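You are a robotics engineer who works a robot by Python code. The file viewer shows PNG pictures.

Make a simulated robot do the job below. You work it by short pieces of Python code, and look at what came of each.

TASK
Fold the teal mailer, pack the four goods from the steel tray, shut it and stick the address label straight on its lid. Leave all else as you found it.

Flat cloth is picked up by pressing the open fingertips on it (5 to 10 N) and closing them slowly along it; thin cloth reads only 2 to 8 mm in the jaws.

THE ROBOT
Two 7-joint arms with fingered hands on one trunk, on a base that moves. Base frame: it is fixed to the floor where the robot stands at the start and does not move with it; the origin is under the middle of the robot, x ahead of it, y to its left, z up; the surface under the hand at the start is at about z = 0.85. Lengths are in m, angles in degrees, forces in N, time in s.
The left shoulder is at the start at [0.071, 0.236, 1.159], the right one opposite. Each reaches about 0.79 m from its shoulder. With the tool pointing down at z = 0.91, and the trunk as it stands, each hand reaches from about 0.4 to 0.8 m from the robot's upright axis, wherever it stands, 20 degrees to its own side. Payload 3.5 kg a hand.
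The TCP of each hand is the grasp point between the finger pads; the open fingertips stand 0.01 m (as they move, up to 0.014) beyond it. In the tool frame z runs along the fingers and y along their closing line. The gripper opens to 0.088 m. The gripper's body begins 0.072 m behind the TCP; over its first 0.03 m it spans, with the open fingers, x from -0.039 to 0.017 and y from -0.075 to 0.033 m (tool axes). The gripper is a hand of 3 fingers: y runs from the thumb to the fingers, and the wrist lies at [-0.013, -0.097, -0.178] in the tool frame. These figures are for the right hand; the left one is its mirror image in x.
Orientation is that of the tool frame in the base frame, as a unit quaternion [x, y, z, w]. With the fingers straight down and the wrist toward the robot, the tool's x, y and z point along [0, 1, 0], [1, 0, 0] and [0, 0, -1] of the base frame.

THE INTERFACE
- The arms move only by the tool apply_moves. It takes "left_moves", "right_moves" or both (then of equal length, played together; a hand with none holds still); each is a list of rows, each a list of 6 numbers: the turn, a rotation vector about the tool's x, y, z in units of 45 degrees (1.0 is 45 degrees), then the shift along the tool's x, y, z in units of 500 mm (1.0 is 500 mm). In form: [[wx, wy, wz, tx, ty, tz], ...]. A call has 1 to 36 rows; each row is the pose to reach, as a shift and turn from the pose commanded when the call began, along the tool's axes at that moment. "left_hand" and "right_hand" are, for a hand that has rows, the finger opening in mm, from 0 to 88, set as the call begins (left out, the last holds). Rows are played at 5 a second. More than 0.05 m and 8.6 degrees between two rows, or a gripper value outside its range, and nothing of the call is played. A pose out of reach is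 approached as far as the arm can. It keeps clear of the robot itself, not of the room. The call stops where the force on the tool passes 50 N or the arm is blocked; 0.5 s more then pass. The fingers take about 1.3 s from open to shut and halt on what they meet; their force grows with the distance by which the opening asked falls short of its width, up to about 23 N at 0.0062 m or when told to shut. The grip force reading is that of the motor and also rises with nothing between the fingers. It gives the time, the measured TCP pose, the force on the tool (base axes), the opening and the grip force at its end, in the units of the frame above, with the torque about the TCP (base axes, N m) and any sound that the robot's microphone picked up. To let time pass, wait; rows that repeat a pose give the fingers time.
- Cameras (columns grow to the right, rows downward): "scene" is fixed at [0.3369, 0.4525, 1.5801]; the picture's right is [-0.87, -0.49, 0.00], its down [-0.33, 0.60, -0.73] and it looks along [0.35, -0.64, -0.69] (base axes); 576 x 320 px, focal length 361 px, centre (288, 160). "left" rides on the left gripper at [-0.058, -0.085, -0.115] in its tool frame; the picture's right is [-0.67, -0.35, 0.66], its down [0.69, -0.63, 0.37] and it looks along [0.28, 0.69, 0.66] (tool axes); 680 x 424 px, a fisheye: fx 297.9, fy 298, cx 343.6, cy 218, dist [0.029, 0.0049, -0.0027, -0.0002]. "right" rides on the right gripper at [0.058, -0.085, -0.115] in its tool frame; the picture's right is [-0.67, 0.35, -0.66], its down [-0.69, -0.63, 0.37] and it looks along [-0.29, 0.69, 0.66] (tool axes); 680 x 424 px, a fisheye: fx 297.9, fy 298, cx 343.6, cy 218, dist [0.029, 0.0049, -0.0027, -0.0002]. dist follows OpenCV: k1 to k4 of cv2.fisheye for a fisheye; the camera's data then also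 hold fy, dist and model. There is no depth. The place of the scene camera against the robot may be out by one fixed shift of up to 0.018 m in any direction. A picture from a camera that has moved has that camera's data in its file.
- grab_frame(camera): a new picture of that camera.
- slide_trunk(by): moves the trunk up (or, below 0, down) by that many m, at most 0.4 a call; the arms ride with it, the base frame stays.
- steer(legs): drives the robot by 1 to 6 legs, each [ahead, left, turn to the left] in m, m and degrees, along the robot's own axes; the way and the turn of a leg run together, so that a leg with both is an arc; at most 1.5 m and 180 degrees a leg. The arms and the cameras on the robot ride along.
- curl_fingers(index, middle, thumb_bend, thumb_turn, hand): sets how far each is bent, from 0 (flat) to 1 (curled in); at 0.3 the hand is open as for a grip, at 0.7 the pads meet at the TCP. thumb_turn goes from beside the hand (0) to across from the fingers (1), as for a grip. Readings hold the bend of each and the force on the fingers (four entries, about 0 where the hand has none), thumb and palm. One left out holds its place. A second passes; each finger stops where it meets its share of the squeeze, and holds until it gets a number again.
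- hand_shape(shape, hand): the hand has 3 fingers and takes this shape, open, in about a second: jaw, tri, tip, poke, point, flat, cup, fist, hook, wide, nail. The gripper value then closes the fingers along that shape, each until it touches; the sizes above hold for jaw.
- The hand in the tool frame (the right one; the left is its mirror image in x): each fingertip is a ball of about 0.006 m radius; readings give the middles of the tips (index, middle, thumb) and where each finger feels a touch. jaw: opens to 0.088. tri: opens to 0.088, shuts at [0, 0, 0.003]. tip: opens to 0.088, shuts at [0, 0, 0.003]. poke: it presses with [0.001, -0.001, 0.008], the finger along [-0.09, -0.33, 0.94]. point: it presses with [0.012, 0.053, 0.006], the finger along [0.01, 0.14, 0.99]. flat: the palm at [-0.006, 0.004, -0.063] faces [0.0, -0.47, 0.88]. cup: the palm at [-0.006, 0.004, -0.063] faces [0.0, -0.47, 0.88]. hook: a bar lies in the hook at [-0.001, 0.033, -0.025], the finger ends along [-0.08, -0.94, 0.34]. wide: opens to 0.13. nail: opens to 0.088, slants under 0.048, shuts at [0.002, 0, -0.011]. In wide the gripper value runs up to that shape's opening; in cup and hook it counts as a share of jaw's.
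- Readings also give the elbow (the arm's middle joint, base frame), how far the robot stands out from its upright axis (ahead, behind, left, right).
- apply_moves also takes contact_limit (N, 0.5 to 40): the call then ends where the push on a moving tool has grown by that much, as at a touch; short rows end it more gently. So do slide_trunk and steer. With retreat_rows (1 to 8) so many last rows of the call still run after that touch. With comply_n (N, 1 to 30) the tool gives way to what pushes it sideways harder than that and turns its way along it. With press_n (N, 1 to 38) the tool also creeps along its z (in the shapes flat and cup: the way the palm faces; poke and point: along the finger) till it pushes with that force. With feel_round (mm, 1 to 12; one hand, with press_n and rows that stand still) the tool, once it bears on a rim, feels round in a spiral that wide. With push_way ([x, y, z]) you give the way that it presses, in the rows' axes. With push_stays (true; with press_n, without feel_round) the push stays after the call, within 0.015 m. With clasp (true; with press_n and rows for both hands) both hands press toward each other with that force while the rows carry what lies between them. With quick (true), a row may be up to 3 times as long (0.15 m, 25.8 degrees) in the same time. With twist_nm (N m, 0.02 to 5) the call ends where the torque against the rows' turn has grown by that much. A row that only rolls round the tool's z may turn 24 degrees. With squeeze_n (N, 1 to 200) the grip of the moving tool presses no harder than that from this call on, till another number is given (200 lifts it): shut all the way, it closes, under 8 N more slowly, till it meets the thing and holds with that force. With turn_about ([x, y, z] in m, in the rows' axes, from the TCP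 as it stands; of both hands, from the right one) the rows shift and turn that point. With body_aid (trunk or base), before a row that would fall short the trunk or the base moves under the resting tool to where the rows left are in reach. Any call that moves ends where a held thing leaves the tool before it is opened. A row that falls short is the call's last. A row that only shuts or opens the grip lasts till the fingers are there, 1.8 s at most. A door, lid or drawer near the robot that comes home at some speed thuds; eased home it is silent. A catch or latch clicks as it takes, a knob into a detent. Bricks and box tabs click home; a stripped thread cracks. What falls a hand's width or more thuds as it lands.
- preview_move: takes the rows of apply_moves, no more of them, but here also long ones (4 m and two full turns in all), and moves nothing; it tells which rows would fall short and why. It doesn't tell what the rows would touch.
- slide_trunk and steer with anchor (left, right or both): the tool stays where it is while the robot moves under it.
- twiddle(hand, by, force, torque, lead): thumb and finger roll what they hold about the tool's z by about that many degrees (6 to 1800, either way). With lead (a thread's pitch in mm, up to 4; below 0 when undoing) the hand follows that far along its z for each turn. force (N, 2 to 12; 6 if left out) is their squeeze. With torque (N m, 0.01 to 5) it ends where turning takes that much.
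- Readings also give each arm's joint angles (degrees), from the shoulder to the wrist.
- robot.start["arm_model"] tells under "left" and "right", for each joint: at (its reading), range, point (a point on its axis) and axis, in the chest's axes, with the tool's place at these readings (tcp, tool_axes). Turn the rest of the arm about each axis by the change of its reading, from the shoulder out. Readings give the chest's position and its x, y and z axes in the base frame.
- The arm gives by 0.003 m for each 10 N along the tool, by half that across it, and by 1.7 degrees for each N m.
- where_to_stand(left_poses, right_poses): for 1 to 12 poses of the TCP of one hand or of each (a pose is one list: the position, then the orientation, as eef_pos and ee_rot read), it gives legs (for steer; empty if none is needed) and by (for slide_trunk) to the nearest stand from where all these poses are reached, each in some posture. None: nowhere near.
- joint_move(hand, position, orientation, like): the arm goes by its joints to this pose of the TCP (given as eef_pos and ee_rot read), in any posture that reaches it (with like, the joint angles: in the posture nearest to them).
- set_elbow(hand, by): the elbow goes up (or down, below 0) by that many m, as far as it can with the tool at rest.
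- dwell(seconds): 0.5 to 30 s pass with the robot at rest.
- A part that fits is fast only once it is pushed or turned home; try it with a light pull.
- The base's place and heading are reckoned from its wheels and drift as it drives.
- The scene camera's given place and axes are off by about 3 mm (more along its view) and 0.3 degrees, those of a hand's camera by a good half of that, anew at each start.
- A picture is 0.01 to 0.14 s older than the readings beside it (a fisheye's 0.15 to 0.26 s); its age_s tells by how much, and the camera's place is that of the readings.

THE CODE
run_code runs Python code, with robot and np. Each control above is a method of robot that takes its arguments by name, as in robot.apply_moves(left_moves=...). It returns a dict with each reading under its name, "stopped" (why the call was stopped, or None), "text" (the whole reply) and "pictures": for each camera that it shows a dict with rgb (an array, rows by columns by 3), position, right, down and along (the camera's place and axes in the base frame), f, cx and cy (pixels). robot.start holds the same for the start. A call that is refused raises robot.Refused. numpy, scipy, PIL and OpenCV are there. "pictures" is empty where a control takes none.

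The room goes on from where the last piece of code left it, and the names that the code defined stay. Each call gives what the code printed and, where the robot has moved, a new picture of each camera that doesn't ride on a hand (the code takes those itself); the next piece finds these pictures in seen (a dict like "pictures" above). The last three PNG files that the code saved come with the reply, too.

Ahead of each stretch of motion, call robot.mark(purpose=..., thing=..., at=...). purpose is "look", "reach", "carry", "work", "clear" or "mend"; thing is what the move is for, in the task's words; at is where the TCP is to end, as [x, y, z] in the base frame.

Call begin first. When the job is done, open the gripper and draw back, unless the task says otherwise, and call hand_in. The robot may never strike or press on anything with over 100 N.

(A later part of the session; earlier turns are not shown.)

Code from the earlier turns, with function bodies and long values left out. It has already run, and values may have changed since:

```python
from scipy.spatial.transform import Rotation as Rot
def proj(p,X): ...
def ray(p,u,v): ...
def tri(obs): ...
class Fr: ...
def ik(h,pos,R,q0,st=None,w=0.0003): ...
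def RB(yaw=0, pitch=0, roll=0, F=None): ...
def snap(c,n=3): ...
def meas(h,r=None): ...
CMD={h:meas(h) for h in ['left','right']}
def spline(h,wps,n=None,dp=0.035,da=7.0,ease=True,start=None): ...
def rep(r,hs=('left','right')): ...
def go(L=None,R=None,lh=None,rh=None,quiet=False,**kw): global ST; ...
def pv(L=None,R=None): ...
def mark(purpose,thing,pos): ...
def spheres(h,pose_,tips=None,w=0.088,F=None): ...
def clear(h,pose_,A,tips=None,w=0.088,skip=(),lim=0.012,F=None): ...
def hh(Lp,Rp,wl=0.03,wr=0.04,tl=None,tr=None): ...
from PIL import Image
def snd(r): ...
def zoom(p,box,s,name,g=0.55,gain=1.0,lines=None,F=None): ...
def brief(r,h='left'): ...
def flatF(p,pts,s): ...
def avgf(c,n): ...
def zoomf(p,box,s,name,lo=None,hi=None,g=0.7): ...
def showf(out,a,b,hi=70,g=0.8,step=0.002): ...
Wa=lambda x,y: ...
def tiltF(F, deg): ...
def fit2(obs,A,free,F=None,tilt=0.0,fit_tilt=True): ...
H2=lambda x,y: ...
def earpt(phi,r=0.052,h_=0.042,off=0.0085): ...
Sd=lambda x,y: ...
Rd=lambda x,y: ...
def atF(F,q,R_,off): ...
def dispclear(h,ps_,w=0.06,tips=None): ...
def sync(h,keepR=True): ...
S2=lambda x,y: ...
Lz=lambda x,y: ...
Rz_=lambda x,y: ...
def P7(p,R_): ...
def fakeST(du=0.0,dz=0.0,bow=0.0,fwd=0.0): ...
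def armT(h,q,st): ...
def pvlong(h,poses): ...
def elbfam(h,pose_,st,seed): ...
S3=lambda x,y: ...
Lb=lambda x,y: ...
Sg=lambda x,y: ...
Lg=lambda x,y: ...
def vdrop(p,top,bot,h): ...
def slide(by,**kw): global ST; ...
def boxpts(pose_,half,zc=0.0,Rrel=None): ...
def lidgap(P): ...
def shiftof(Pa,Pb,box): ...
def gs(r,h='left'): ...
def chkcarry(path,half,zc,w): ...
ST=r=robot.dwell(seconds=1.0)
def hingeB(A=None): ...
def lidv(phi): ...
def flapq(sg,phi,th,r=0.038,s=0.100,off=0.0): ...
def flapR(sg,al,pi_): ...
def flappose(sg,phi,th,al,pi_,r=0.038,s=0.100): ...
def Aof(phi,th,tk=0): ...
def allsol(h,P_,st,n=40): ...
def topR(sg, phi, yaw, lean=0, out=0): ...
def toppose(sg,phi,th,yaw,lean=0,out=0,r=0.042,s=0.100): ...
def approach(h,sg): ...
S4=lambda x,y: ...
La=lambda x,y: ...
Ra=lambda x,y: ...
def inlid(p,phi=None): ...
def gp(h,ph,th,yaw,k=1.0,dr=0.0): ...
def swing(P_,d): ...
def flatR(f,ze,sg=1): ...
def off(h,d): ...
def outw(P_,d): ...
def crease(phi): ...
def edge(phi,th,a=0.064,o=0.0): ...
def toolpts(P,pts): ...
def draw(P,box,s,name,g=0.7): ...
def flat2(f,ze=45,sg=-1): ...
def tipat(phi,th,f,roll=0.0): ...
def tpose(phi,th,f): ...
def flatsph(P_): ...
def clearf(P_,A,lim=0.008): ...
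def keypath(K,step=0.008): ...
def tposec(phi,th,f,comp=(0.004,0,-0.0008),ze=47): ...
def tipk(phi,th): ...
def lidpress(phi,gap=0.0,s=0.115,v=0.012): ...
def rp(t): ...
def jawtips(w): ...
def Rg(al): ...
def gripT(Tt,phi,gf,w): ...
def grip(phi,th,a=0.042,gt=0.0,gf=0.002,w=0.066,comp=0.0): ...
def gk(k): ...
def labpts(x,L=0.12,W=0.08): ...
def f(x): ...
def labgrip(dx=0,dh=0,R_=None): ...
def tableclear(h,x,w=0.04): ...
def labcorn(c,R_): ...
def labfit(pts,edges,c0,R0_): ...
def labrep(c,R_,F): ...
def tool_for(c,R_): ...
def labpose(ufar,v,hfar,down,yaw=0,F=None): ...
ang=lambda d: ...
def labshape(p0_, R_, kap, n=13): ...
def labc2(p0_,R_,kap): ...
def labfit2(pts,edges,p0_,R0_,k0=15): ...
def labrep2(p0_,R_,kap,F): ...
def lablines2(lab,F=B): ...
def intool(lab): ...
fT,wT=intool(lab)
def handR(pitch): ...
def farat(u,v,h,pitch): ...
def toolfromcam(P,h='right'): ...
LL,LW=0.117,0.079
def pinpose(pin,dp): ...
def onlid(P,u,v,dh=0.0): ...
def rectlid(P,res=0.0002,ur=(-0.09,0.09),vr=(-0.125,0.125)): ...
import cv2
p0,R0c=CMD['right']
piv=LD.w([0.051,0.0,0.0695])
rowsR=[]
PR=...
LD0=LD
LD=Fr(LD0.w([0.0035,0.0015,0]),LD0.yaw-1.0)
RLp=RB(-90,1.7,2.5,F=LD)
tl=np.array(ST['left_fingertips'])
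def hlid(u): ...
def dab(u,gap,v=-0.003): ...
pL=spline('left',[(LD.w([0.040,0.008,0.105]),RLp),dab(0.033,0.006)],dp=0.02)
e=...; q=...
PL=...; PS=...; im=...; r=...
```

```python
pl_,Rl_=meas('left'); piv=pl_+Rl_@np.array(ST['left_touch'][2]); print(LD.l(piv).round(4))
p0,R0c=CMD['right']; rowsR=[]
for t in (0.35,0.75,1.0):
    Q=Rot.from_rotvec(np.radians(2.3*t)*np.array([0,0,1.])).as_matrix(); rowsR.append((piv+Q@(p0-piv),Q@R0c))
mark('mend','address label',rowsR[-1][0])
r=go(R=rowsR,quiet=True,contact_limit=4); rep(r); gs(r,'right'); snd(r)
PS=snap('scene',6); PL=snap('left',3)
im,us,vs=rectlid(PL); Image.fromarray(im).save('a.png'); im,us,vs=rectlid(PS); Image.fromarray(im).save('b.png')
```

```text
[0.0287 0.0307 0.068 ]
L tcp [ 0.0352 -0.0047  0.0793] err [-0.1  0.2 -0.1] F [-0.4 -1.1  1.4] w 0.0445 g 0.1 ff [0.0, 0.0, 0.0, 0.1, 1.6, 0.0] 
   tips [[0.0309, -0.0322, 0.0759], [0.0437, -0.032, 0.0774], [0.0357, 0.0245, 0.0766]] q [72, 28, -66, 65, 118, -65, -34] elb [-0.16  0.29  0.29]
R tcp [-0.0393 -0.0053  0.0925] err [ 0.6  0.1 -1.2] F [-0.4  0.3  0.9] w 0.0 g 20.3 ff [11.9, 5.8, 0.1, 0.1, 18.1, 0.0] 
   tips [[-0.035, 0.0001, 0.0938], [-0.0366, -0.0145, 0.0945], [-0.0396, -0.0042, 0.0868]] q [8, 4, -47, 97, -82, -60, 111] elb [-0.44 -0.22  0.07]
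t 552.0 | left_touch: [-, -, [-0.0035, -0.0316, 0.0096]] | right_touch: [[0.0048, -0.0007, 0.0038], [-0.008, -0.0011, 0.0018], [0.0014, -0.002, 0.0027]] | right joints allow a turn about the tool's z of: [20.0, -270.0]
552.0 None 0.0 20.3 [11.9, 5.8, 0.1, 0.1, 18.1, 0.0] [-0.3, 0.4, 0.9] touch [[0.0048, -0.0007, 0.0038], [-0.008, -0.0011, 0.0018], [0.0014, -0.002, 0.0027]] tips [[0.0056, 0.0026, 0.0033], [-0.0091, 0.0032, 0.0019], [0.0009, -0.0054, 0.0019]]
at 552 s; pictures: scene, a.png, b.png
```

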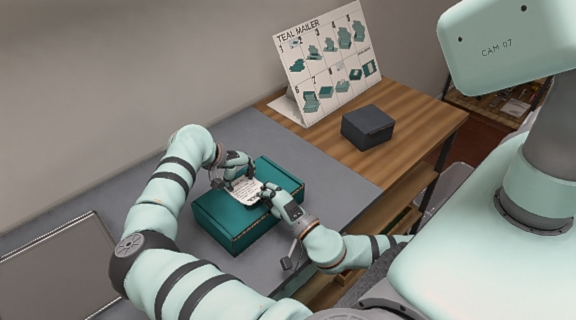

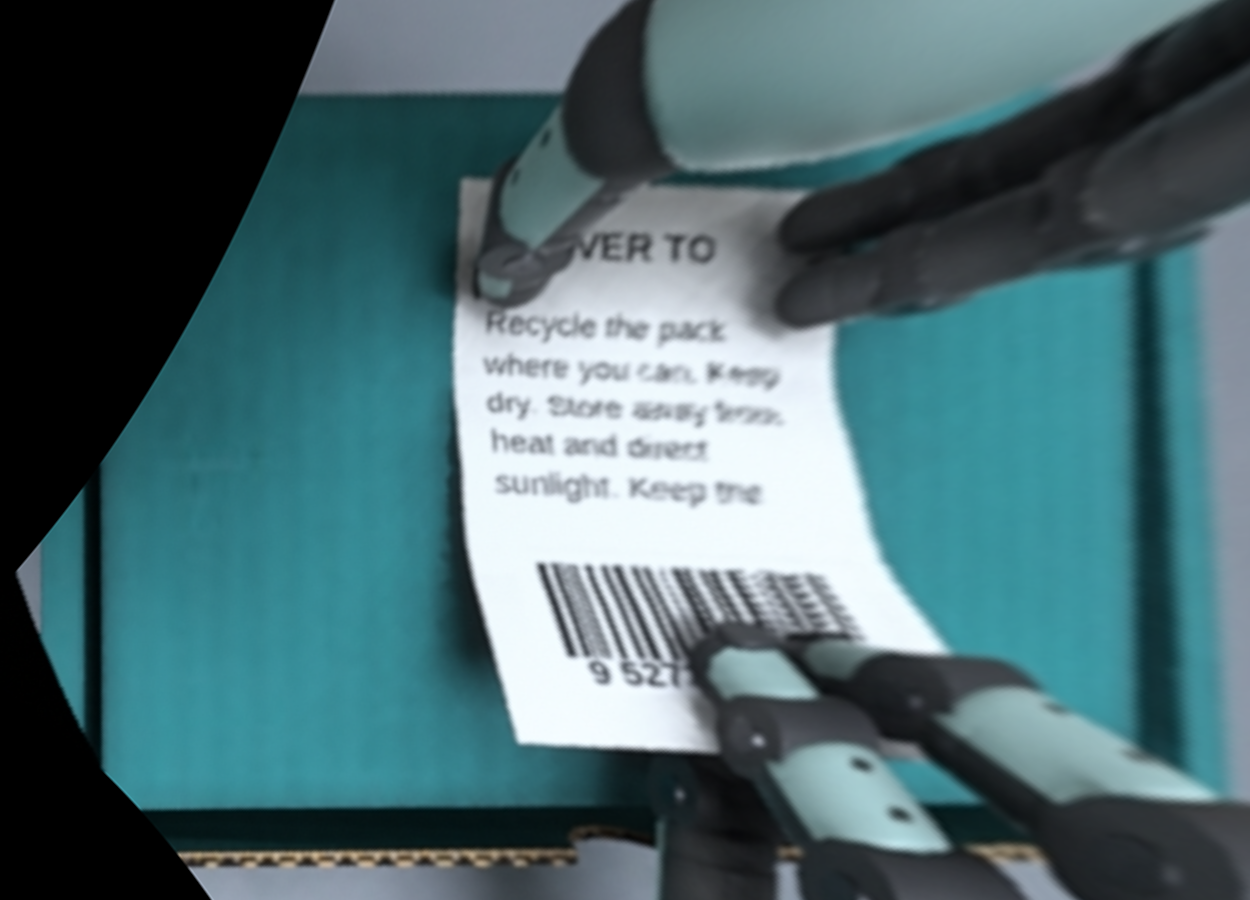

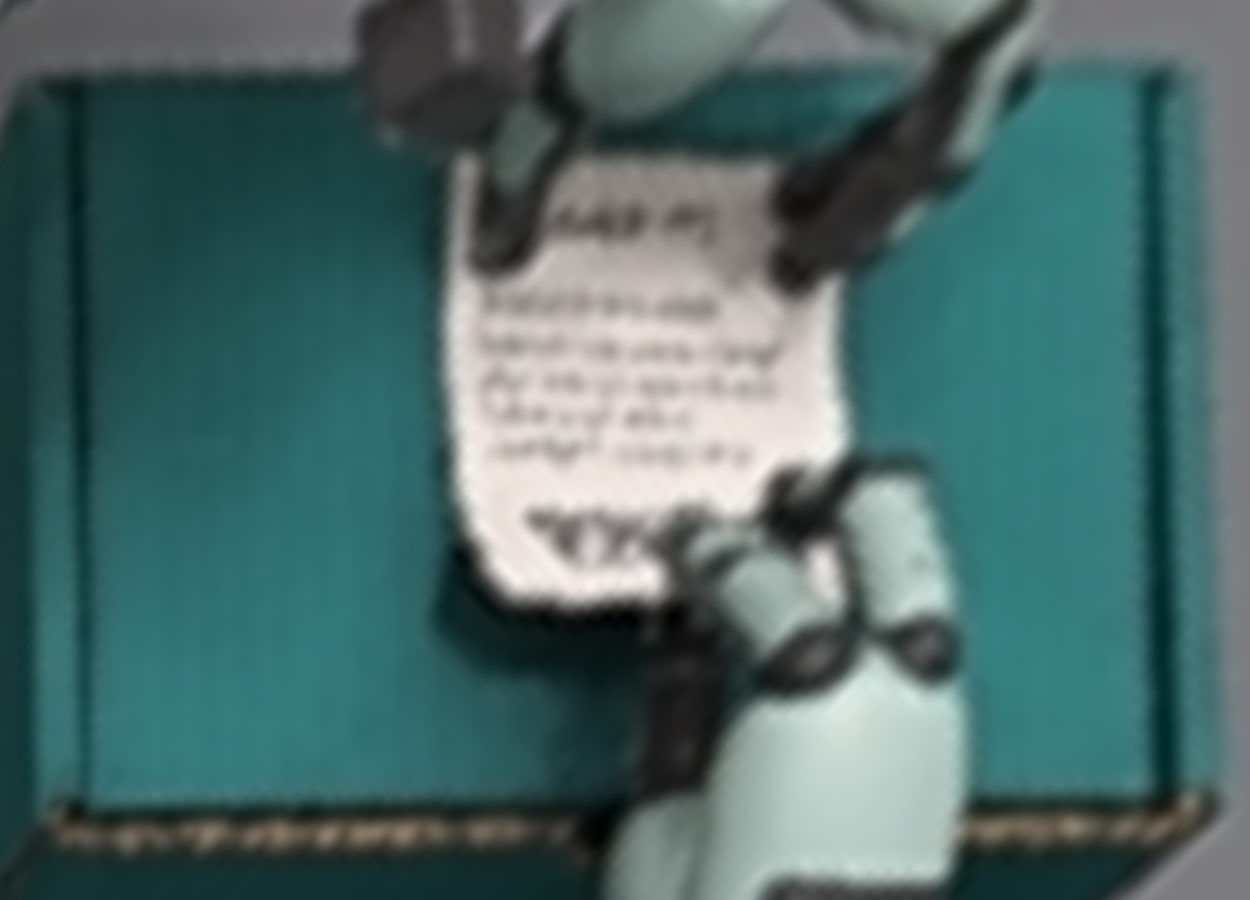

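```python
mark('work','address label: press it on',CMD['left'][0])
r=go(L=[CMD['left']]*4,quiet=True,press_n=8,push_stays=True); rep(r,['left']); gs(r,'left'); snd(r)
p0,R0c=CMD['right']
wR=[(p0+LD.R@np.array([-0.022,0,0.004]),R0c),(p0+LD.R@np.array([-0.050,-0.008,0.014]),R0c)]
pR=[CMD['right']]*3+spline('right',wR,dp=0.012)
for x in pR[2::2]: print(LD.l(x[0]).round(3),clear('right',x,Aof(-1.8,88,90),w=0.013,lim=0.01),tableclear('right',x,0.013))
r=pv(R=pR)
if 'every row' in r['text']:
    mark('clear','address label',pR[-1][0])
    r=go(R=pR,rh=13,quiet=True); rep(r); gs(r,'right'); snd(r)
    PS=snap('scene',6); PL=snap('left',3)
    im,us,vs=rectlid(PL); Image.fromarray(im).save('a.png'); im,us,vs=rectlid(PS); Image.fromarray(im).save('b.png'); zoom(PL,(0,0,680,424),2,'c.png',g=0.9)
```

```text
L tcp [ 0.0349 -0.0052  0.0793] err [0. 0. 0.] F [-0.1 -0.   9.3] w 0.0452 g 0.0 ff [0.0, 0.1, 0.1, 0.0, 8.6, 0.0] 
   tips [[0.0306, -0.0326, 0.0757], [0.0434, -0.0324, 0.0773], [0.0352, 0.0241, 0.0753]] q [72, 28, -66, 64, 118, -65, -34] elb [-0.16  0.3   0.29]
t 553.1 | left_touch: [-, -, [-0.0037, -0.0327, 0.0106]] | right_touch: [[0.0057, -0.001, 0.0038], [-0.0086, -0.0013, 0.0016], [0.0009, -0.0016, 0.0018]] | left joints allow a turn about the tool's z of: [30.0, -150.0]
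553.1 None 0.0452 0.0 [0.0, 0.1, 0.1, 0.0, 8.6, 0.0] [-0.1, 0.0, 9.3] touch [None, None, [-0.0037, -0.0327, 0.0106]] tips [[-0.0042, 0.0274, 0.004], [0.0086, 0.0271, 0.003], [-0.0002, -0.0294, 0.0033]]
[-0.043 -0.002  0.094] {'front/thb': 7, 'lid/thb': 5, 'lid/thtip': 8, 'tuck/thb': 6, 'tuck/thtip': 9} ('wrist', 24)
[-0.057 -0.001  0.096] {'front/thb': 6, 'front/thtip': 9, 'lid/thb': 9, 'tuck/thb': 9} ('wrist', 34)
[-0.073 -0.002  0.1  ] {} ('cam', 45)
[-0.088 -0.007  0.105] {} ('cam', 56)
preview: every row is in reach
right fingertips at the last pose, as now bent (base frame): [[0.614, 0.019, 0.961], [0.61, 0.006, 0.962], [0.61, 0.017, 0.955]]
L tcp [ 0.0348 -0.0056  0.0806] err [-0.1 -0.4  1.3] F [-4.6 -1.3 10.4] w 0.0453 g 0.0 ff [0.0, 0.0, 0.0, 0.1, 10.1, 0.0] 
   tips [[0.0307, -0.0331, 0.0771], [0.0434, -0.0328, 0.0786], [0.0364, 0.0236, 0.0769]] q [72, 27, -66, 64, 118, -65, -33] elb [-0.16  0.29  0.29]
R tcp [-0.0883 -0.0134  0.1078] err [ 1.5 -0.2  0.1] F [ 0.1 -0.3  0.3] w 0.0125 g 0.1 ff [0.0, 0.0, 0.0, 0.1, 0.7, 0.0] 
   tips [[-0.081, -0.0095, 0.1183], [-0.0811, -0.023, 0.1174], [-0.0908, -0.0125, 0.0926]] q [1, 6, -51, 106, -83, -61, 107] elb [-0.47 -0.24  0.07]
t 557.1 | left_touch: [-, -, [-0.0033, -0.0322, 0.0097]] | right_touch: [-, -, [0.0003, -0.0088, 0.0031]] | right joints allow a turn about the tool's z of: [20.0, -280.0]
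557.1 None 0.0125 0.1 [0.0, 0.0, 0.0, 0.1, 0.7, 0.0] [0.0, -0.3, 0.3] touch [None, None, [0.0003, -0.0088, 0.0031]] tips [[0.0045, 0.0123, 0.0026], [-0.009, 0.012, 0.0032], [0.0004, -0.015, 0.0035]]
at 557 s; pictures: scene, a.png, b.png, c.png
```

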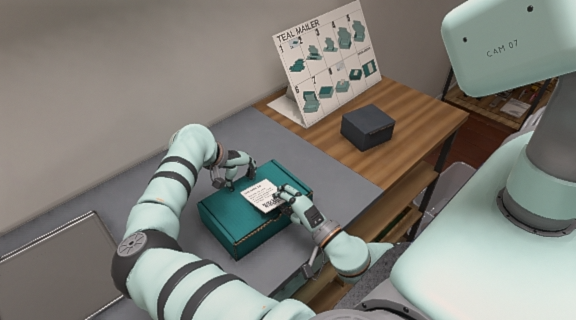

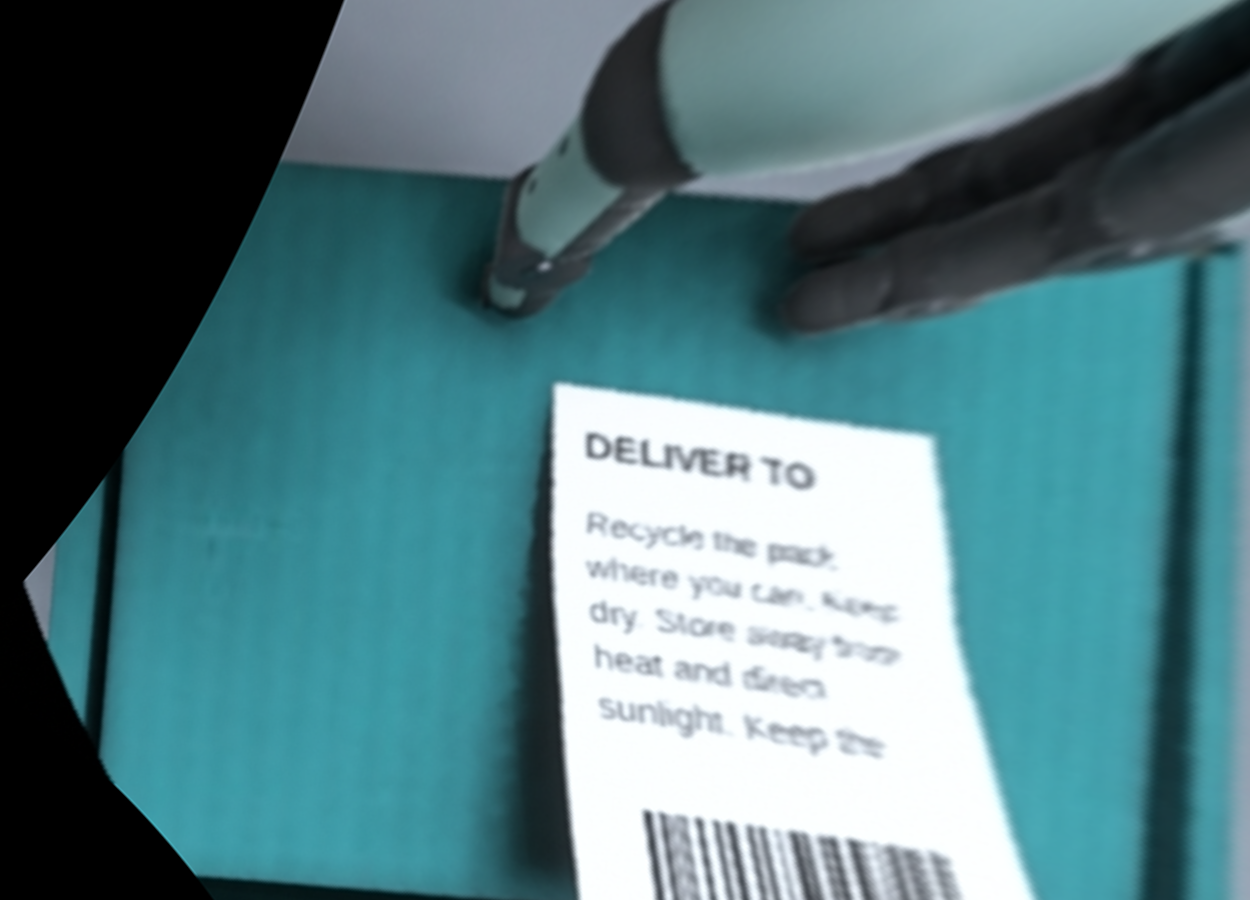

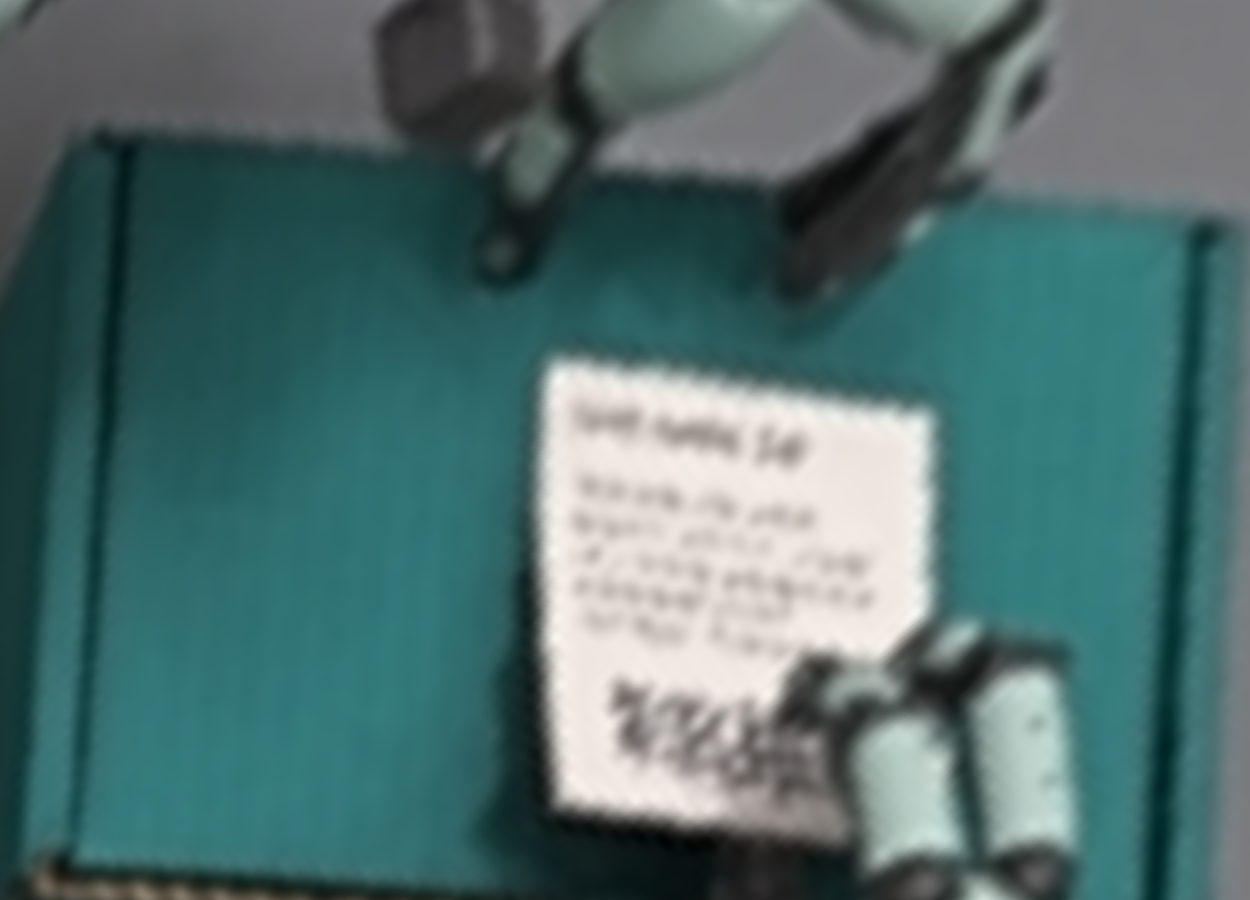

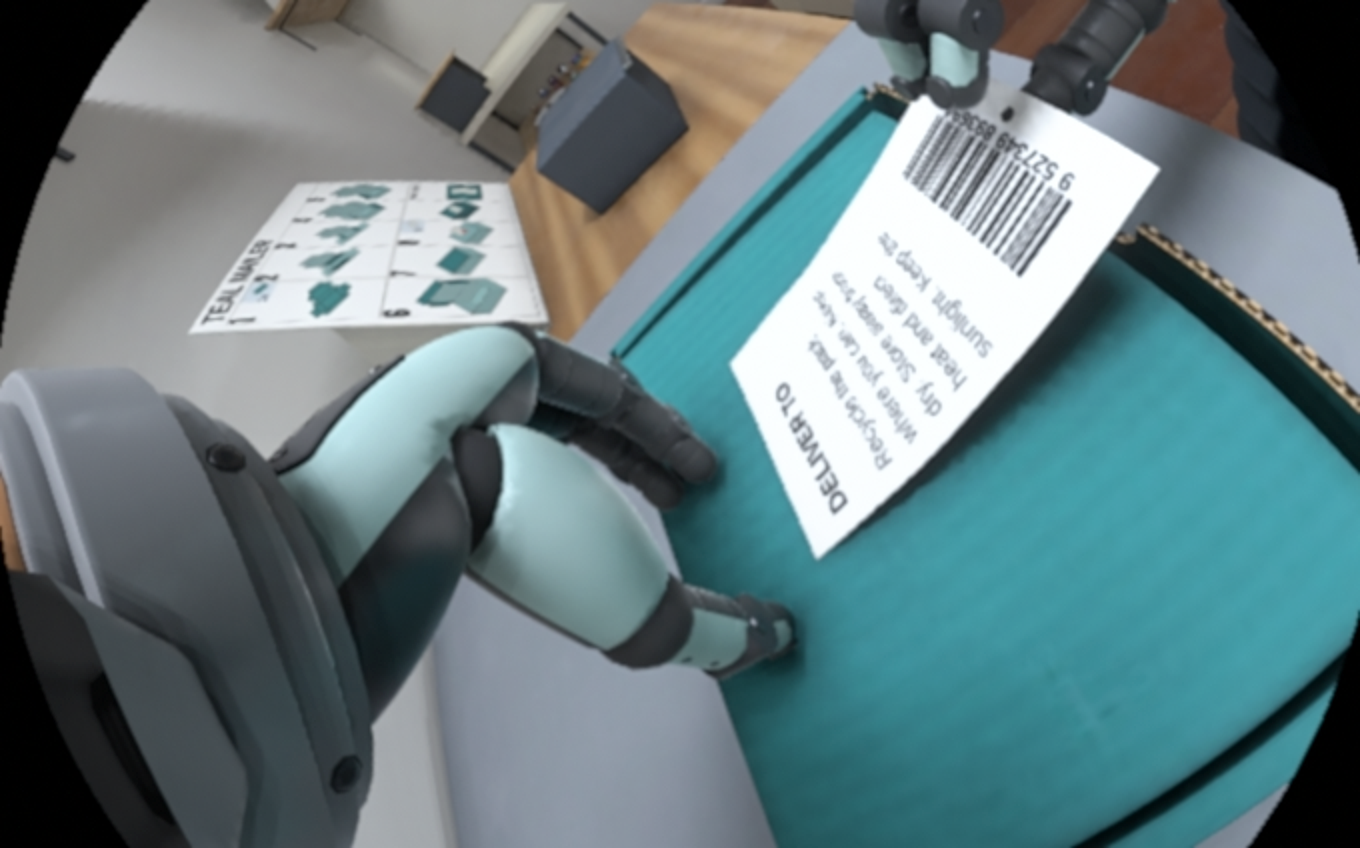

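```python
PR=snap('right',3); PS=snap('scene',8)
p_,Rt=meas('right')
def onx(P,u,v,x0,pose_=None):
    p_,Rt=pose_ or meas('right'); o_=Rt.T@(P['position']-p_); d=Rt.T@ray(P,u-0.5,v-0.5); return (o_+(x0-o_[0])/d[0]*d).round(4)
print('IP screw',onx(PL,546.5,48.5,0.008),'tip poke',onx(PL,504,56.5,0.0),'tips',ST['right_fingertips'])
zoom(PL,(420,0,640,130),6,'a.png',g=0.6); zoom(PR,(140,150,480,424),3.8,'b.png',g=0.6); zoom(PS,(190,150,350,290),7,'c.png',g=0.7);
```

```text
IP screw [ 0.008  -0.021  -0.0124] tip poke [-0.     -0.0069  0.0016] tips [[0.0045, 0.0123, 0.0026], [-0.009, 0.012, 0.0032], [0.0004, -0.015, 0.0035]]
at 557 s; pictures: a.png, b.png, c.png
```

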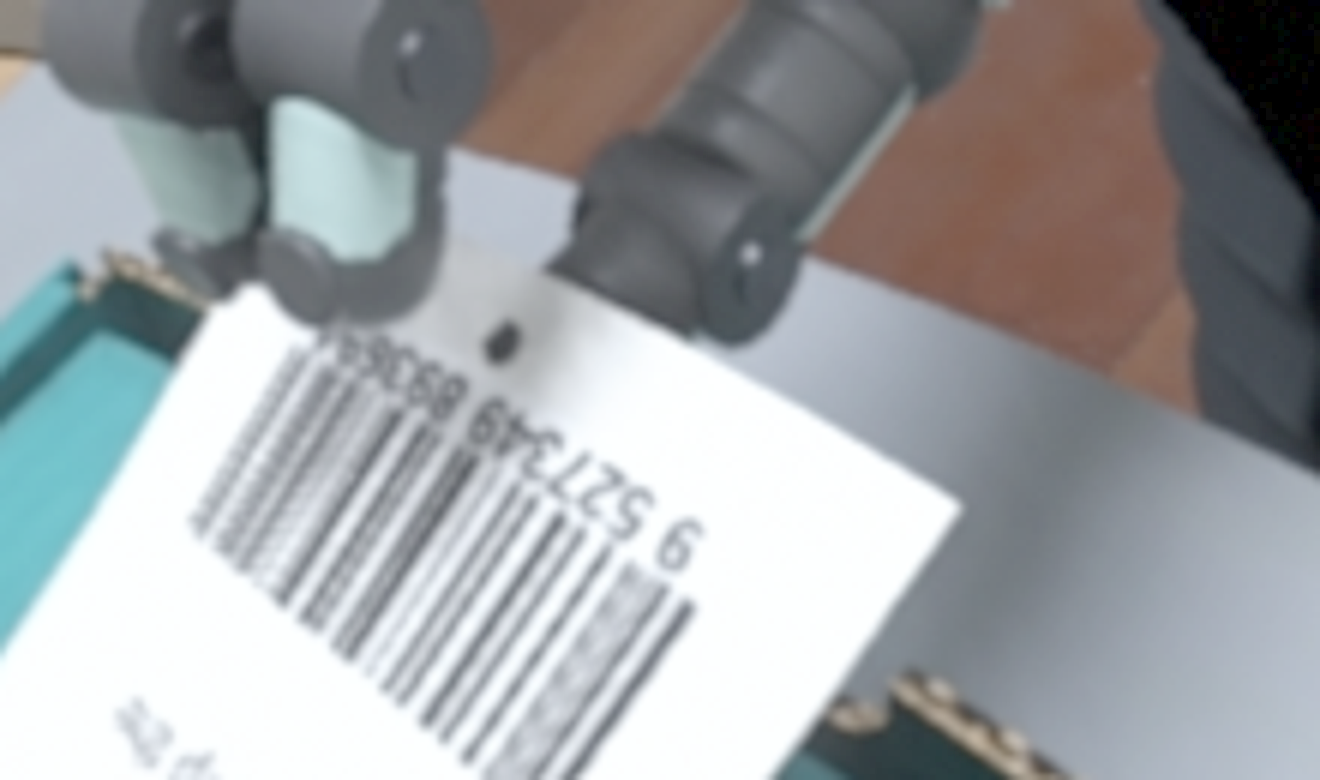

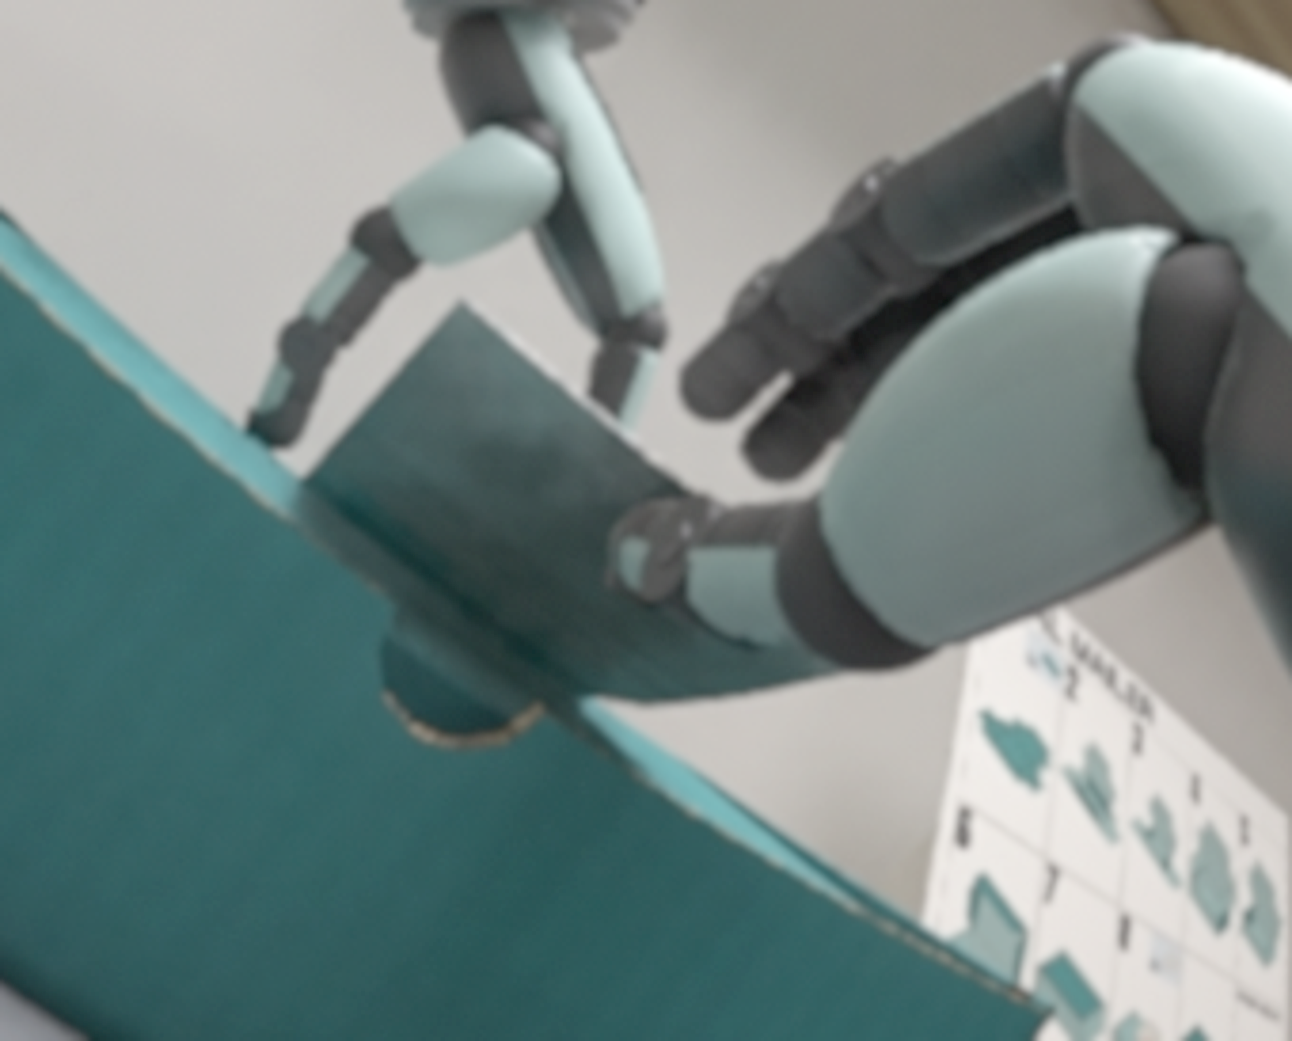

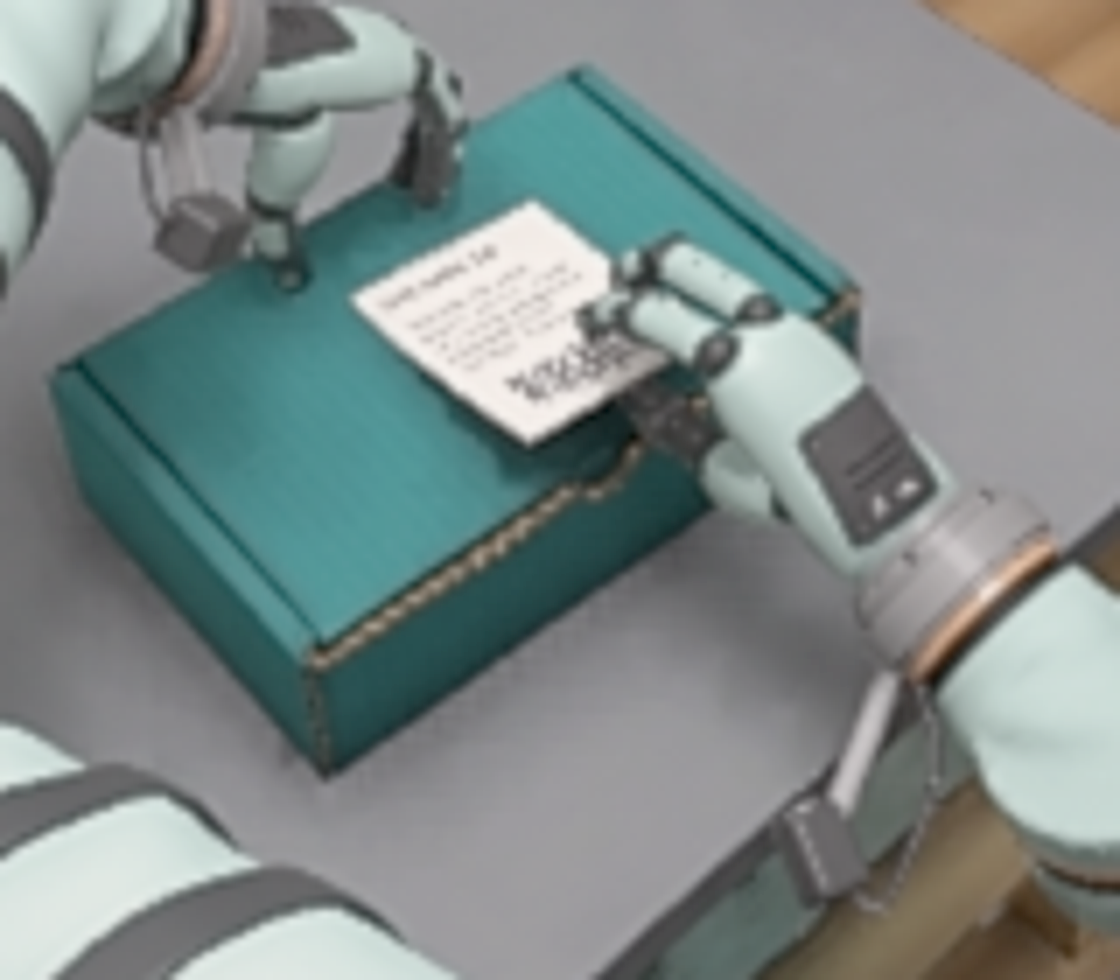

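```python
import inspect
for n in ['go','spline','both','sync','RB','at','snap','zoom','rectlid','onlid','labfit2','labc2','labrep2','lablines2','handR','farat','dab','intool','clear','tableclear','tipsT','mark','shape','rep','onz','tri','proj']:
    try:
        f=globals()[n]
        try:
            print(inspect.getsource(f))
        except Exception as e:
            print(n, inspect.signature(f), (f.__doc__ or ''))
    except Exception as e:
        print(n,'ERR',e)
```

```text
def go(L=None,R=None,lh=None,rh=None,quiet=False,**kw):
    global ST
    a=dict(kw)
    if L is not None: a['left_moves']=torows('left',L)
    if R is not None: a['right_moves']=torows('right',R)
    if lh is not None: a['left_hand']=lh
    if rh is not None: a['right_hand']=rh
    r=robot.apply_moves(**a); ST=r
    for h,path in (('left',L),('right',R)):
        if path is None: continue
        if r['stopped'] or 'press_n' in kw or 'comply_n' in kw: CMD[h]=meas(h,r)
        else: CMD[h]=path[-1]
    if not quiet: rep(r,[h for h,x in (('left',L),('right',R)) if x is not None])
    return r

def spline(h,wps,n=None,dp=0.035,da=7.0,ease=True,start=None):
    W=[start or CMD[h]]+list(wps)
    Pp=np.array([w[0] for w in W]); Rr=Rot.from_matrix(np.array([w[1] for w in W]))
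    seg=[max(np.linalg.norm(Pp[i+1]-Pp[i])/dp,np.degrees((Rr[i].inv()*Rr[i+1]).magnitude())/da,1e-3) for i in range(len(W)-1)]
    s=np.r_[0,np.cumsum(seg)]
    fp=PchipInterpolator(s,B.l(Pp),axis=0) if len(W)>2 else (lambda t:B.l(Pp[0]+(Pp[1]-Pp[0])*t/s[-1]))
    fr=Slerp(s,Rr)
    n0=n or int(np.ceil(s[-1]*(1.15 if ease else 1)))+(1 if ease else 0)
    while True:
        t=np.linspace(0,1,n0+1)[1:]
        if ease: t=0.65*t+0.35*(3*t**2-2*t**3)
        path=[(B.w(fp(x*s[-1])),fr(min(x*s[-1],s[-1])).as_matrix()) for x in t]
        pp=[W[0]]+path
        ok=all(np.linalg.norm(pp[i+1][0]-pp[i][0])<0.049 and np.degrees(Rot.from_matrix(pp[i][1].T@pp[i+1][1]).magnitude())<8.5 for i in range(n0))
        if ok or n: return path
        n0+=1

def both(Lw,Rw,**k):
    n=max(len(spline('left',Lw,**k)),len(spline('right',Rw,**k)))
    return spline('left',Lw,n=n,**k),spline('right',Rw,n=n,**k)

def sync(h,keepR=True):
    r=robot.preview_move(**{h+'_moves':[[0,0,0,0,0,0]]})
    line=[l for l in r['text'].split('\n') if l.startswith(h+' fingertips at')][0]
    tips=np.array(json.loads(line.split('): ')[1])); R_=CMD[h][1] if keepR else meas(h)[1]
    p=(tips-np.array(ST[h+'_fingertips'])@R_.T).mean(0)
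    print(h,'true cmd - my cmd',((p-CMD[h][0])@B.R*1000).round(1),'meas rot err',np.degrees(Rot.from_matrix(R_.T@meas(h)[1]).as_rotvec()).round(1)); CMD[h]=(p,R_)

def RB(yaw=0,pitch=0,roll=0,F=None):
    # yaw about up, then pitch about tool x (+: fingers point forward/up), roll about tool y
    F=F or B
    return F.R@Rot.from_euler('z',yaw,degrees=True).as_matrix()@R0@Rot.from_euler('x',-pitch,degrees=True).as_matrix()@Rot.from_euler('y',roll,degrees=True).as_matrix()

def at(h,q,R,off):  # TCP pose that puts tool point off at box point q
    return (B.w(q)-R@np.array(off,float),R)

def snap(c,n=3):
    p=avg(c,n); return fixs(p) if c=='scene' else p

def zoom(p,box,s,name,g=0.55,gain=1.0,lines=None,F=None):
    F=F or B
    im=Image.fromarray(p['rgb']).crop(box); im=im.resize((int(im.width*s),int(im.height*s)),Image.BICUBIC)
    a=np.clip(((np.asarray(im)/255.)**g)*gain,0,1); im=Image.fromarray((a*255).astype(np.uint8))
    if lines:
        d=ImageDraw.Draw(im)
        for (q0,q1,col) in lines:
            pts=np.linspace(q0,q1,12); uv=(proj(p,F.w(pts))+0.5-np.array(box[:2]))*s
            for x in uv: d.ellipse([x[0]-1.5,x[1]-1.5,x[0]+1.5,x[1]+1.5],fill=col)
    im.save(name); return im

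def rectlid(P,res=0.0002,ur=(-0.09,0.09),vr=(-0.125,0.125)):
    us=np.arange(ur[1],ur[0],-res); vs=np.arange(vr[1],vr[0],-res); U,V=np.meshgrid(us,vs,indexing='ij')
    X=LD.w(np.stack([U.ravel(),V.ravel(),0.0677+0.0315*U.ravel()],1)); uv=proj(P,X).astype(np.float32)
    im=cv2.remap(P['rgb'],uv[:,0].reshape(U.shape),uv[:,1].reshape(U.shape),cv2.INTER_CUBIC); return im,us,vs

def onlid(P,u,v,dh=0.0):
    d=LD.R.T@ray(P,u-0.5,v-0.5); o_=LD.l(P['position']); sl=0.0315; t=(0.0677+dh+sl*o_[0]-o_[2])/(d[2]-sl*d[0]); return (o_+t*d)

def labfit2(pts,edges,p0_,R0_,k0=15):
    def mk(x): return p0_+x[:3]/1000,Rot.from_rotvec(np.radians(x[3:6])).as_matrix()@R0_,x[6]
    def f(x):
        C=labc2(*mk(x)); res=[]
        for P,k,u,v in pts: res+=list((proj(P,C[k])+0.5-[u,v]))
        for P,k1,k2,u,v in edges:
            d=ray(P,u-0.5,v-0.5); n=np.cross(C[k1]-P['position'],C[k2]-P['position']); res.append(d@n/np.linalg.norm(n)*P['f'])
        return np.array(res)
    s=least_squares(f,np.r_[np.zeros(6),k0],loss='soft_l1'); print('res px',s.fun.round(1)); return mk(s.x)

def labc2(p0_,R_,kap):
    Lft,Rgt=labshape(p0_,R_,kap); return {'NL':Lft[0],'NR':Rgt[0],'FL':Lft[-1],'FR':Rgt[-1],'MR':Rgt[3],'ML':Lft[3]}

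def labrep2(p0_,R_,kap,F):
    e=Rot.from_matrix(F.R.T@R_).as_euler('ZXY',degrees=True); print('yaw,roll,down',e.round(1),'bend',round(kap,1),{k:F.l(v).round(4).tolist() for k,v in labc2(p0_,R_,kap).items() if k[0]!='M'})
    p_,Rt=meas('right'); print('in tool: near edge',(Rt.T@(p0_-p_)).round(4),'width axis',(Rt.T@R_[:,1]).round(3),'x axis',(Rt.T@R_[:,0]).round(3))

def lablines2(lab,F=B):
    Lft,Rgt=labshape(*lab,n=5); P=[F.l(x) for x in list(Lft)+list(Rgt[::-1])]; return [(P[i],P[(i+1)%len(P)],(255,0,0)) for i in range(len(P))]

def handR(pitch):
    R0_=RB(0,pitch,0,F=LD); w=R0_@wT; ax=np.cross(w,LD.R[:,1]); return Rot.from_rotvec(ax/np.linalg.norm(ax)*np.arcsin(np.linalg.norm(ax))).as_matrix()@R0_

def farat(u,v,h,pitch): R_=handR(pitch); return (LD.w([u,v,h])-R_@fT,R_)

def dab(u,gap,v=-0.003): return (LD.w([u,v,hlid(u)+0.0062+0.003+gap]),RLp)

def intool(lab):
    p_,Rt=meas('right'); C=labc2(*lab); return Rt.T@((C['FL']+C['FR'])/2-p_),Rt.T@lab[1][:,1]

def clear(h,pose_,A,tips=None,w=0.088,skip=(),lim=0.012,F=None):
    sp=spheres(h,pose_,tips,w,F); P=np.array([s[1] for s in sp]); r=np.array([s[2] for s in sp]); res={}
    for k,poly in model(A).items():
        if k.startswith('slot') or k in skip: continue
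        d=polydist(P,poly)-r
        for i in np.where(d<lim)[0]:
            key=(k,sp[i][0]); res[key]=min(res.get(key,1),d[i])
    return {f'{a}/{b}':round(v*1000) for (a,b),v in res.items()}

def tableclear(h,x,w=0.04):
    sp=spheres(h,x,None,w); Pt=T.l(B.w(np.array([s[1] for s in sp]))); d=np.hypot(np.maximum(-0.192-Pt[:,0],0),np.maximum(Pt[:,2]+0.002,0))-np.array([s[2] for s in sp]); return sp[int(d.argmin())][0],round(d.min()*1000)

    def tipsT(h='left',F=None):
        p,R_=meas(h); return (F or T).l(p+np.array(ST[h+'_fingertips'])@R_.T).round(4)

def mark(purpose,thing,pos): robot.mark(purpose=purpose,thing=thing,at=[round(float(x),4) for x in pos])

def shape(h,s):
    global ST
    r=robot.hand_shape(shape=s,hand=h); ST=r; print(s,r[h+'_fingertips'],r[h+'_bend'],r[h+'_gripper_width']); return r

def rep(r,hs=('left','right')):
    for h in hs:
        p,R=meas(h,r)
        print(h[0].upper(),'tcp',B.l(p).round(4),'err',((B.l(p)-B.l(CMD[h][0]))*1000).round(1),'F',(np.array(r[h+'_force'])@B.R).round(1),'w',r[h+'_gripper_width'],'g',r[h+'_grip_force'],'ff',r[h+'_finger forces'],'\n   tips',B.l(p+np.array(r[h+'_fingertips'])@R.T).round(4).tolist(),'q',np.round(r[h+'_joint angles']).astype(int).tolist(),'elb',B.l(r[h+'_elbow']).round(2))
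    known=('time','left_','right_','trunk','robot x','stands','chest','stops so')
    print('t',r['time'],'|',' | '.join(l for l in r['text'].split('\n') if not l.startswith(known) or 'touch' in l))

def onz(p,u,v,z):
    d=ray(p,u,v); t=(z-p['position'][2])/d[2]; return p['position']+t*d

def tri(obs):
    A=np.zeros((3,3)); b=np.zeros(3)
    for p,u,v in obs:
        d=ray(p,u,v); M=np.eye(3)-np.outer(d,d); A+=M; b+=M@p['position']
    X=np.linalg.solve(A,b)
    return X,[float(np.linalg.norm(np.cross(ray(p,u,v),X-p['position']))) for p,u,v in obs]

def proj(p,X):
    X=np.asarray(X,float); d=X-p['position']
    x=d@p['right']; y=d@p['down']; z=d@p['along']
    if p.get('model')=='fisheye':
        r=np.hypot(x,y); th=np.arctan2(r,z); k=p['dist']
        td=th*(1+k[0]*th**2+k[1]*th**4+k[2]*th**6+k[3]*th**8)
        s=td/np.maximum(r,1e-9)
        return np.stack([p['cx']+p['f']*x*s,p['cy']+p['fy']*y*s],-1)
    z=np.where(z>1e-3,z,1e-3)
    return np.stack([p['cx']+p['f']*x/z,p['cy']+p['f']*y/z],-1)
at 557 s; pictures: none, as the robot has not moved
```

```python
PS=snap('scene',5); PL=snap('left',3); PR=snap('right',3)
zoom(PS,(190,130,370,270),7,'s.png')
zoom(PL,(0,0,680,424),2,'l.png')
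zoom(PR,(0,0,680,424),2,'r.png')
rep(ST)
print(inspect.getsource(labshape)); print(LL,LW,fT,wT)
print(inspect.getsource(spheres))
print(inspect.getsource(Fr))
```

```text
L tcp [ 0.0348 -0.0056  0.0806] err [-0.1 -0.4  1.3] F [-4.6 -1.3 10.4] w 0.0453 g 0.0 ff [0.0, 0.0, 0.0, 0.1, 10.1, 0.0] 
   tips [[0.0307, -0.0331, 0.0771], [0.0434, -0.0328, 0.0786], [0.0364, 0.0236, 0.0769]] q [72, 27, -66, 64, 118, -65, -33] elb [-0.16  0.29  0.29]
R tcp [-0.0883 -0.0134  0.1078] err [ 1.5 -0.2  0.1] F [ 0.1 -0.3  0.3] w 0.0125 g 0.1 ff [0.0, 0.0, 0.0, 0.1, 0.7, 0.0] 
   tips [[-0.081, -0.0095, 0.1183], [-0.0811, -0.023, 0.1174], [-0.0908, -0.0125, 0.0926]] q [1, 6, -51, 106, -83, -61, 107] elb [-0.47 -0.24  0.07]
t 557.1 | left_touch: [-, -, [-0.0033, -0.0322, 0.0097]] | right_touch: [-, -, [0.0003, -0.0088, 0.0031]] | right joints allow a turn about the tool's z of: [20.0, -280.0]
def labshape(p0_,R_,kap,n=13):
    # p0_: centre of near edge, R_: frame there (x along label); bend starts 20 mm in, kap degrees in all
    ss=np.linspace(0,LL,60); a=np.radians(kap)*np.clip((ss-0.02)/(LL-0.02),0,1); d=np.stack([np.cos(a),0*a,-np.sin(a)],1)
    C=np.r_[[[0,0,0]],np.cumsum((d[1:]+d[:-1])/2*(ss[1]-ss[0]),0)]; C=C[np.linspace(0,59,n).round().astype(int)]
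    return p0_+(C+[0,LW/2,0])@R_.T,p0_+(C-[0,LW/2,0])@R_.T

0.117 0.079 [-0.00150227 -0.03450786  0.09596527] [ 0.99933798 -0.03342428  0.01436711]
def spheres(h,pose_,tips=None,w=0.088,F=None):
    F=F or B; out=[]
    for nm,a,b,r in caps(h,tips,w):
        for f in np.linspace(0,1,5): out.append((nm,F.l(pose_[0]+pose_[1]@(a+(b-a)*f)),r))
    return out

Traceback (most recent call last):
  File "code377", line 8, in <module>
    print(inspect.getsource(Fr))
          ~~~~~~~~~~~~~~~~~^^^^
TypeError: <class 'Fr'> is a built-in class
at 557 s; pictures: s.png, l.png, r.png
```

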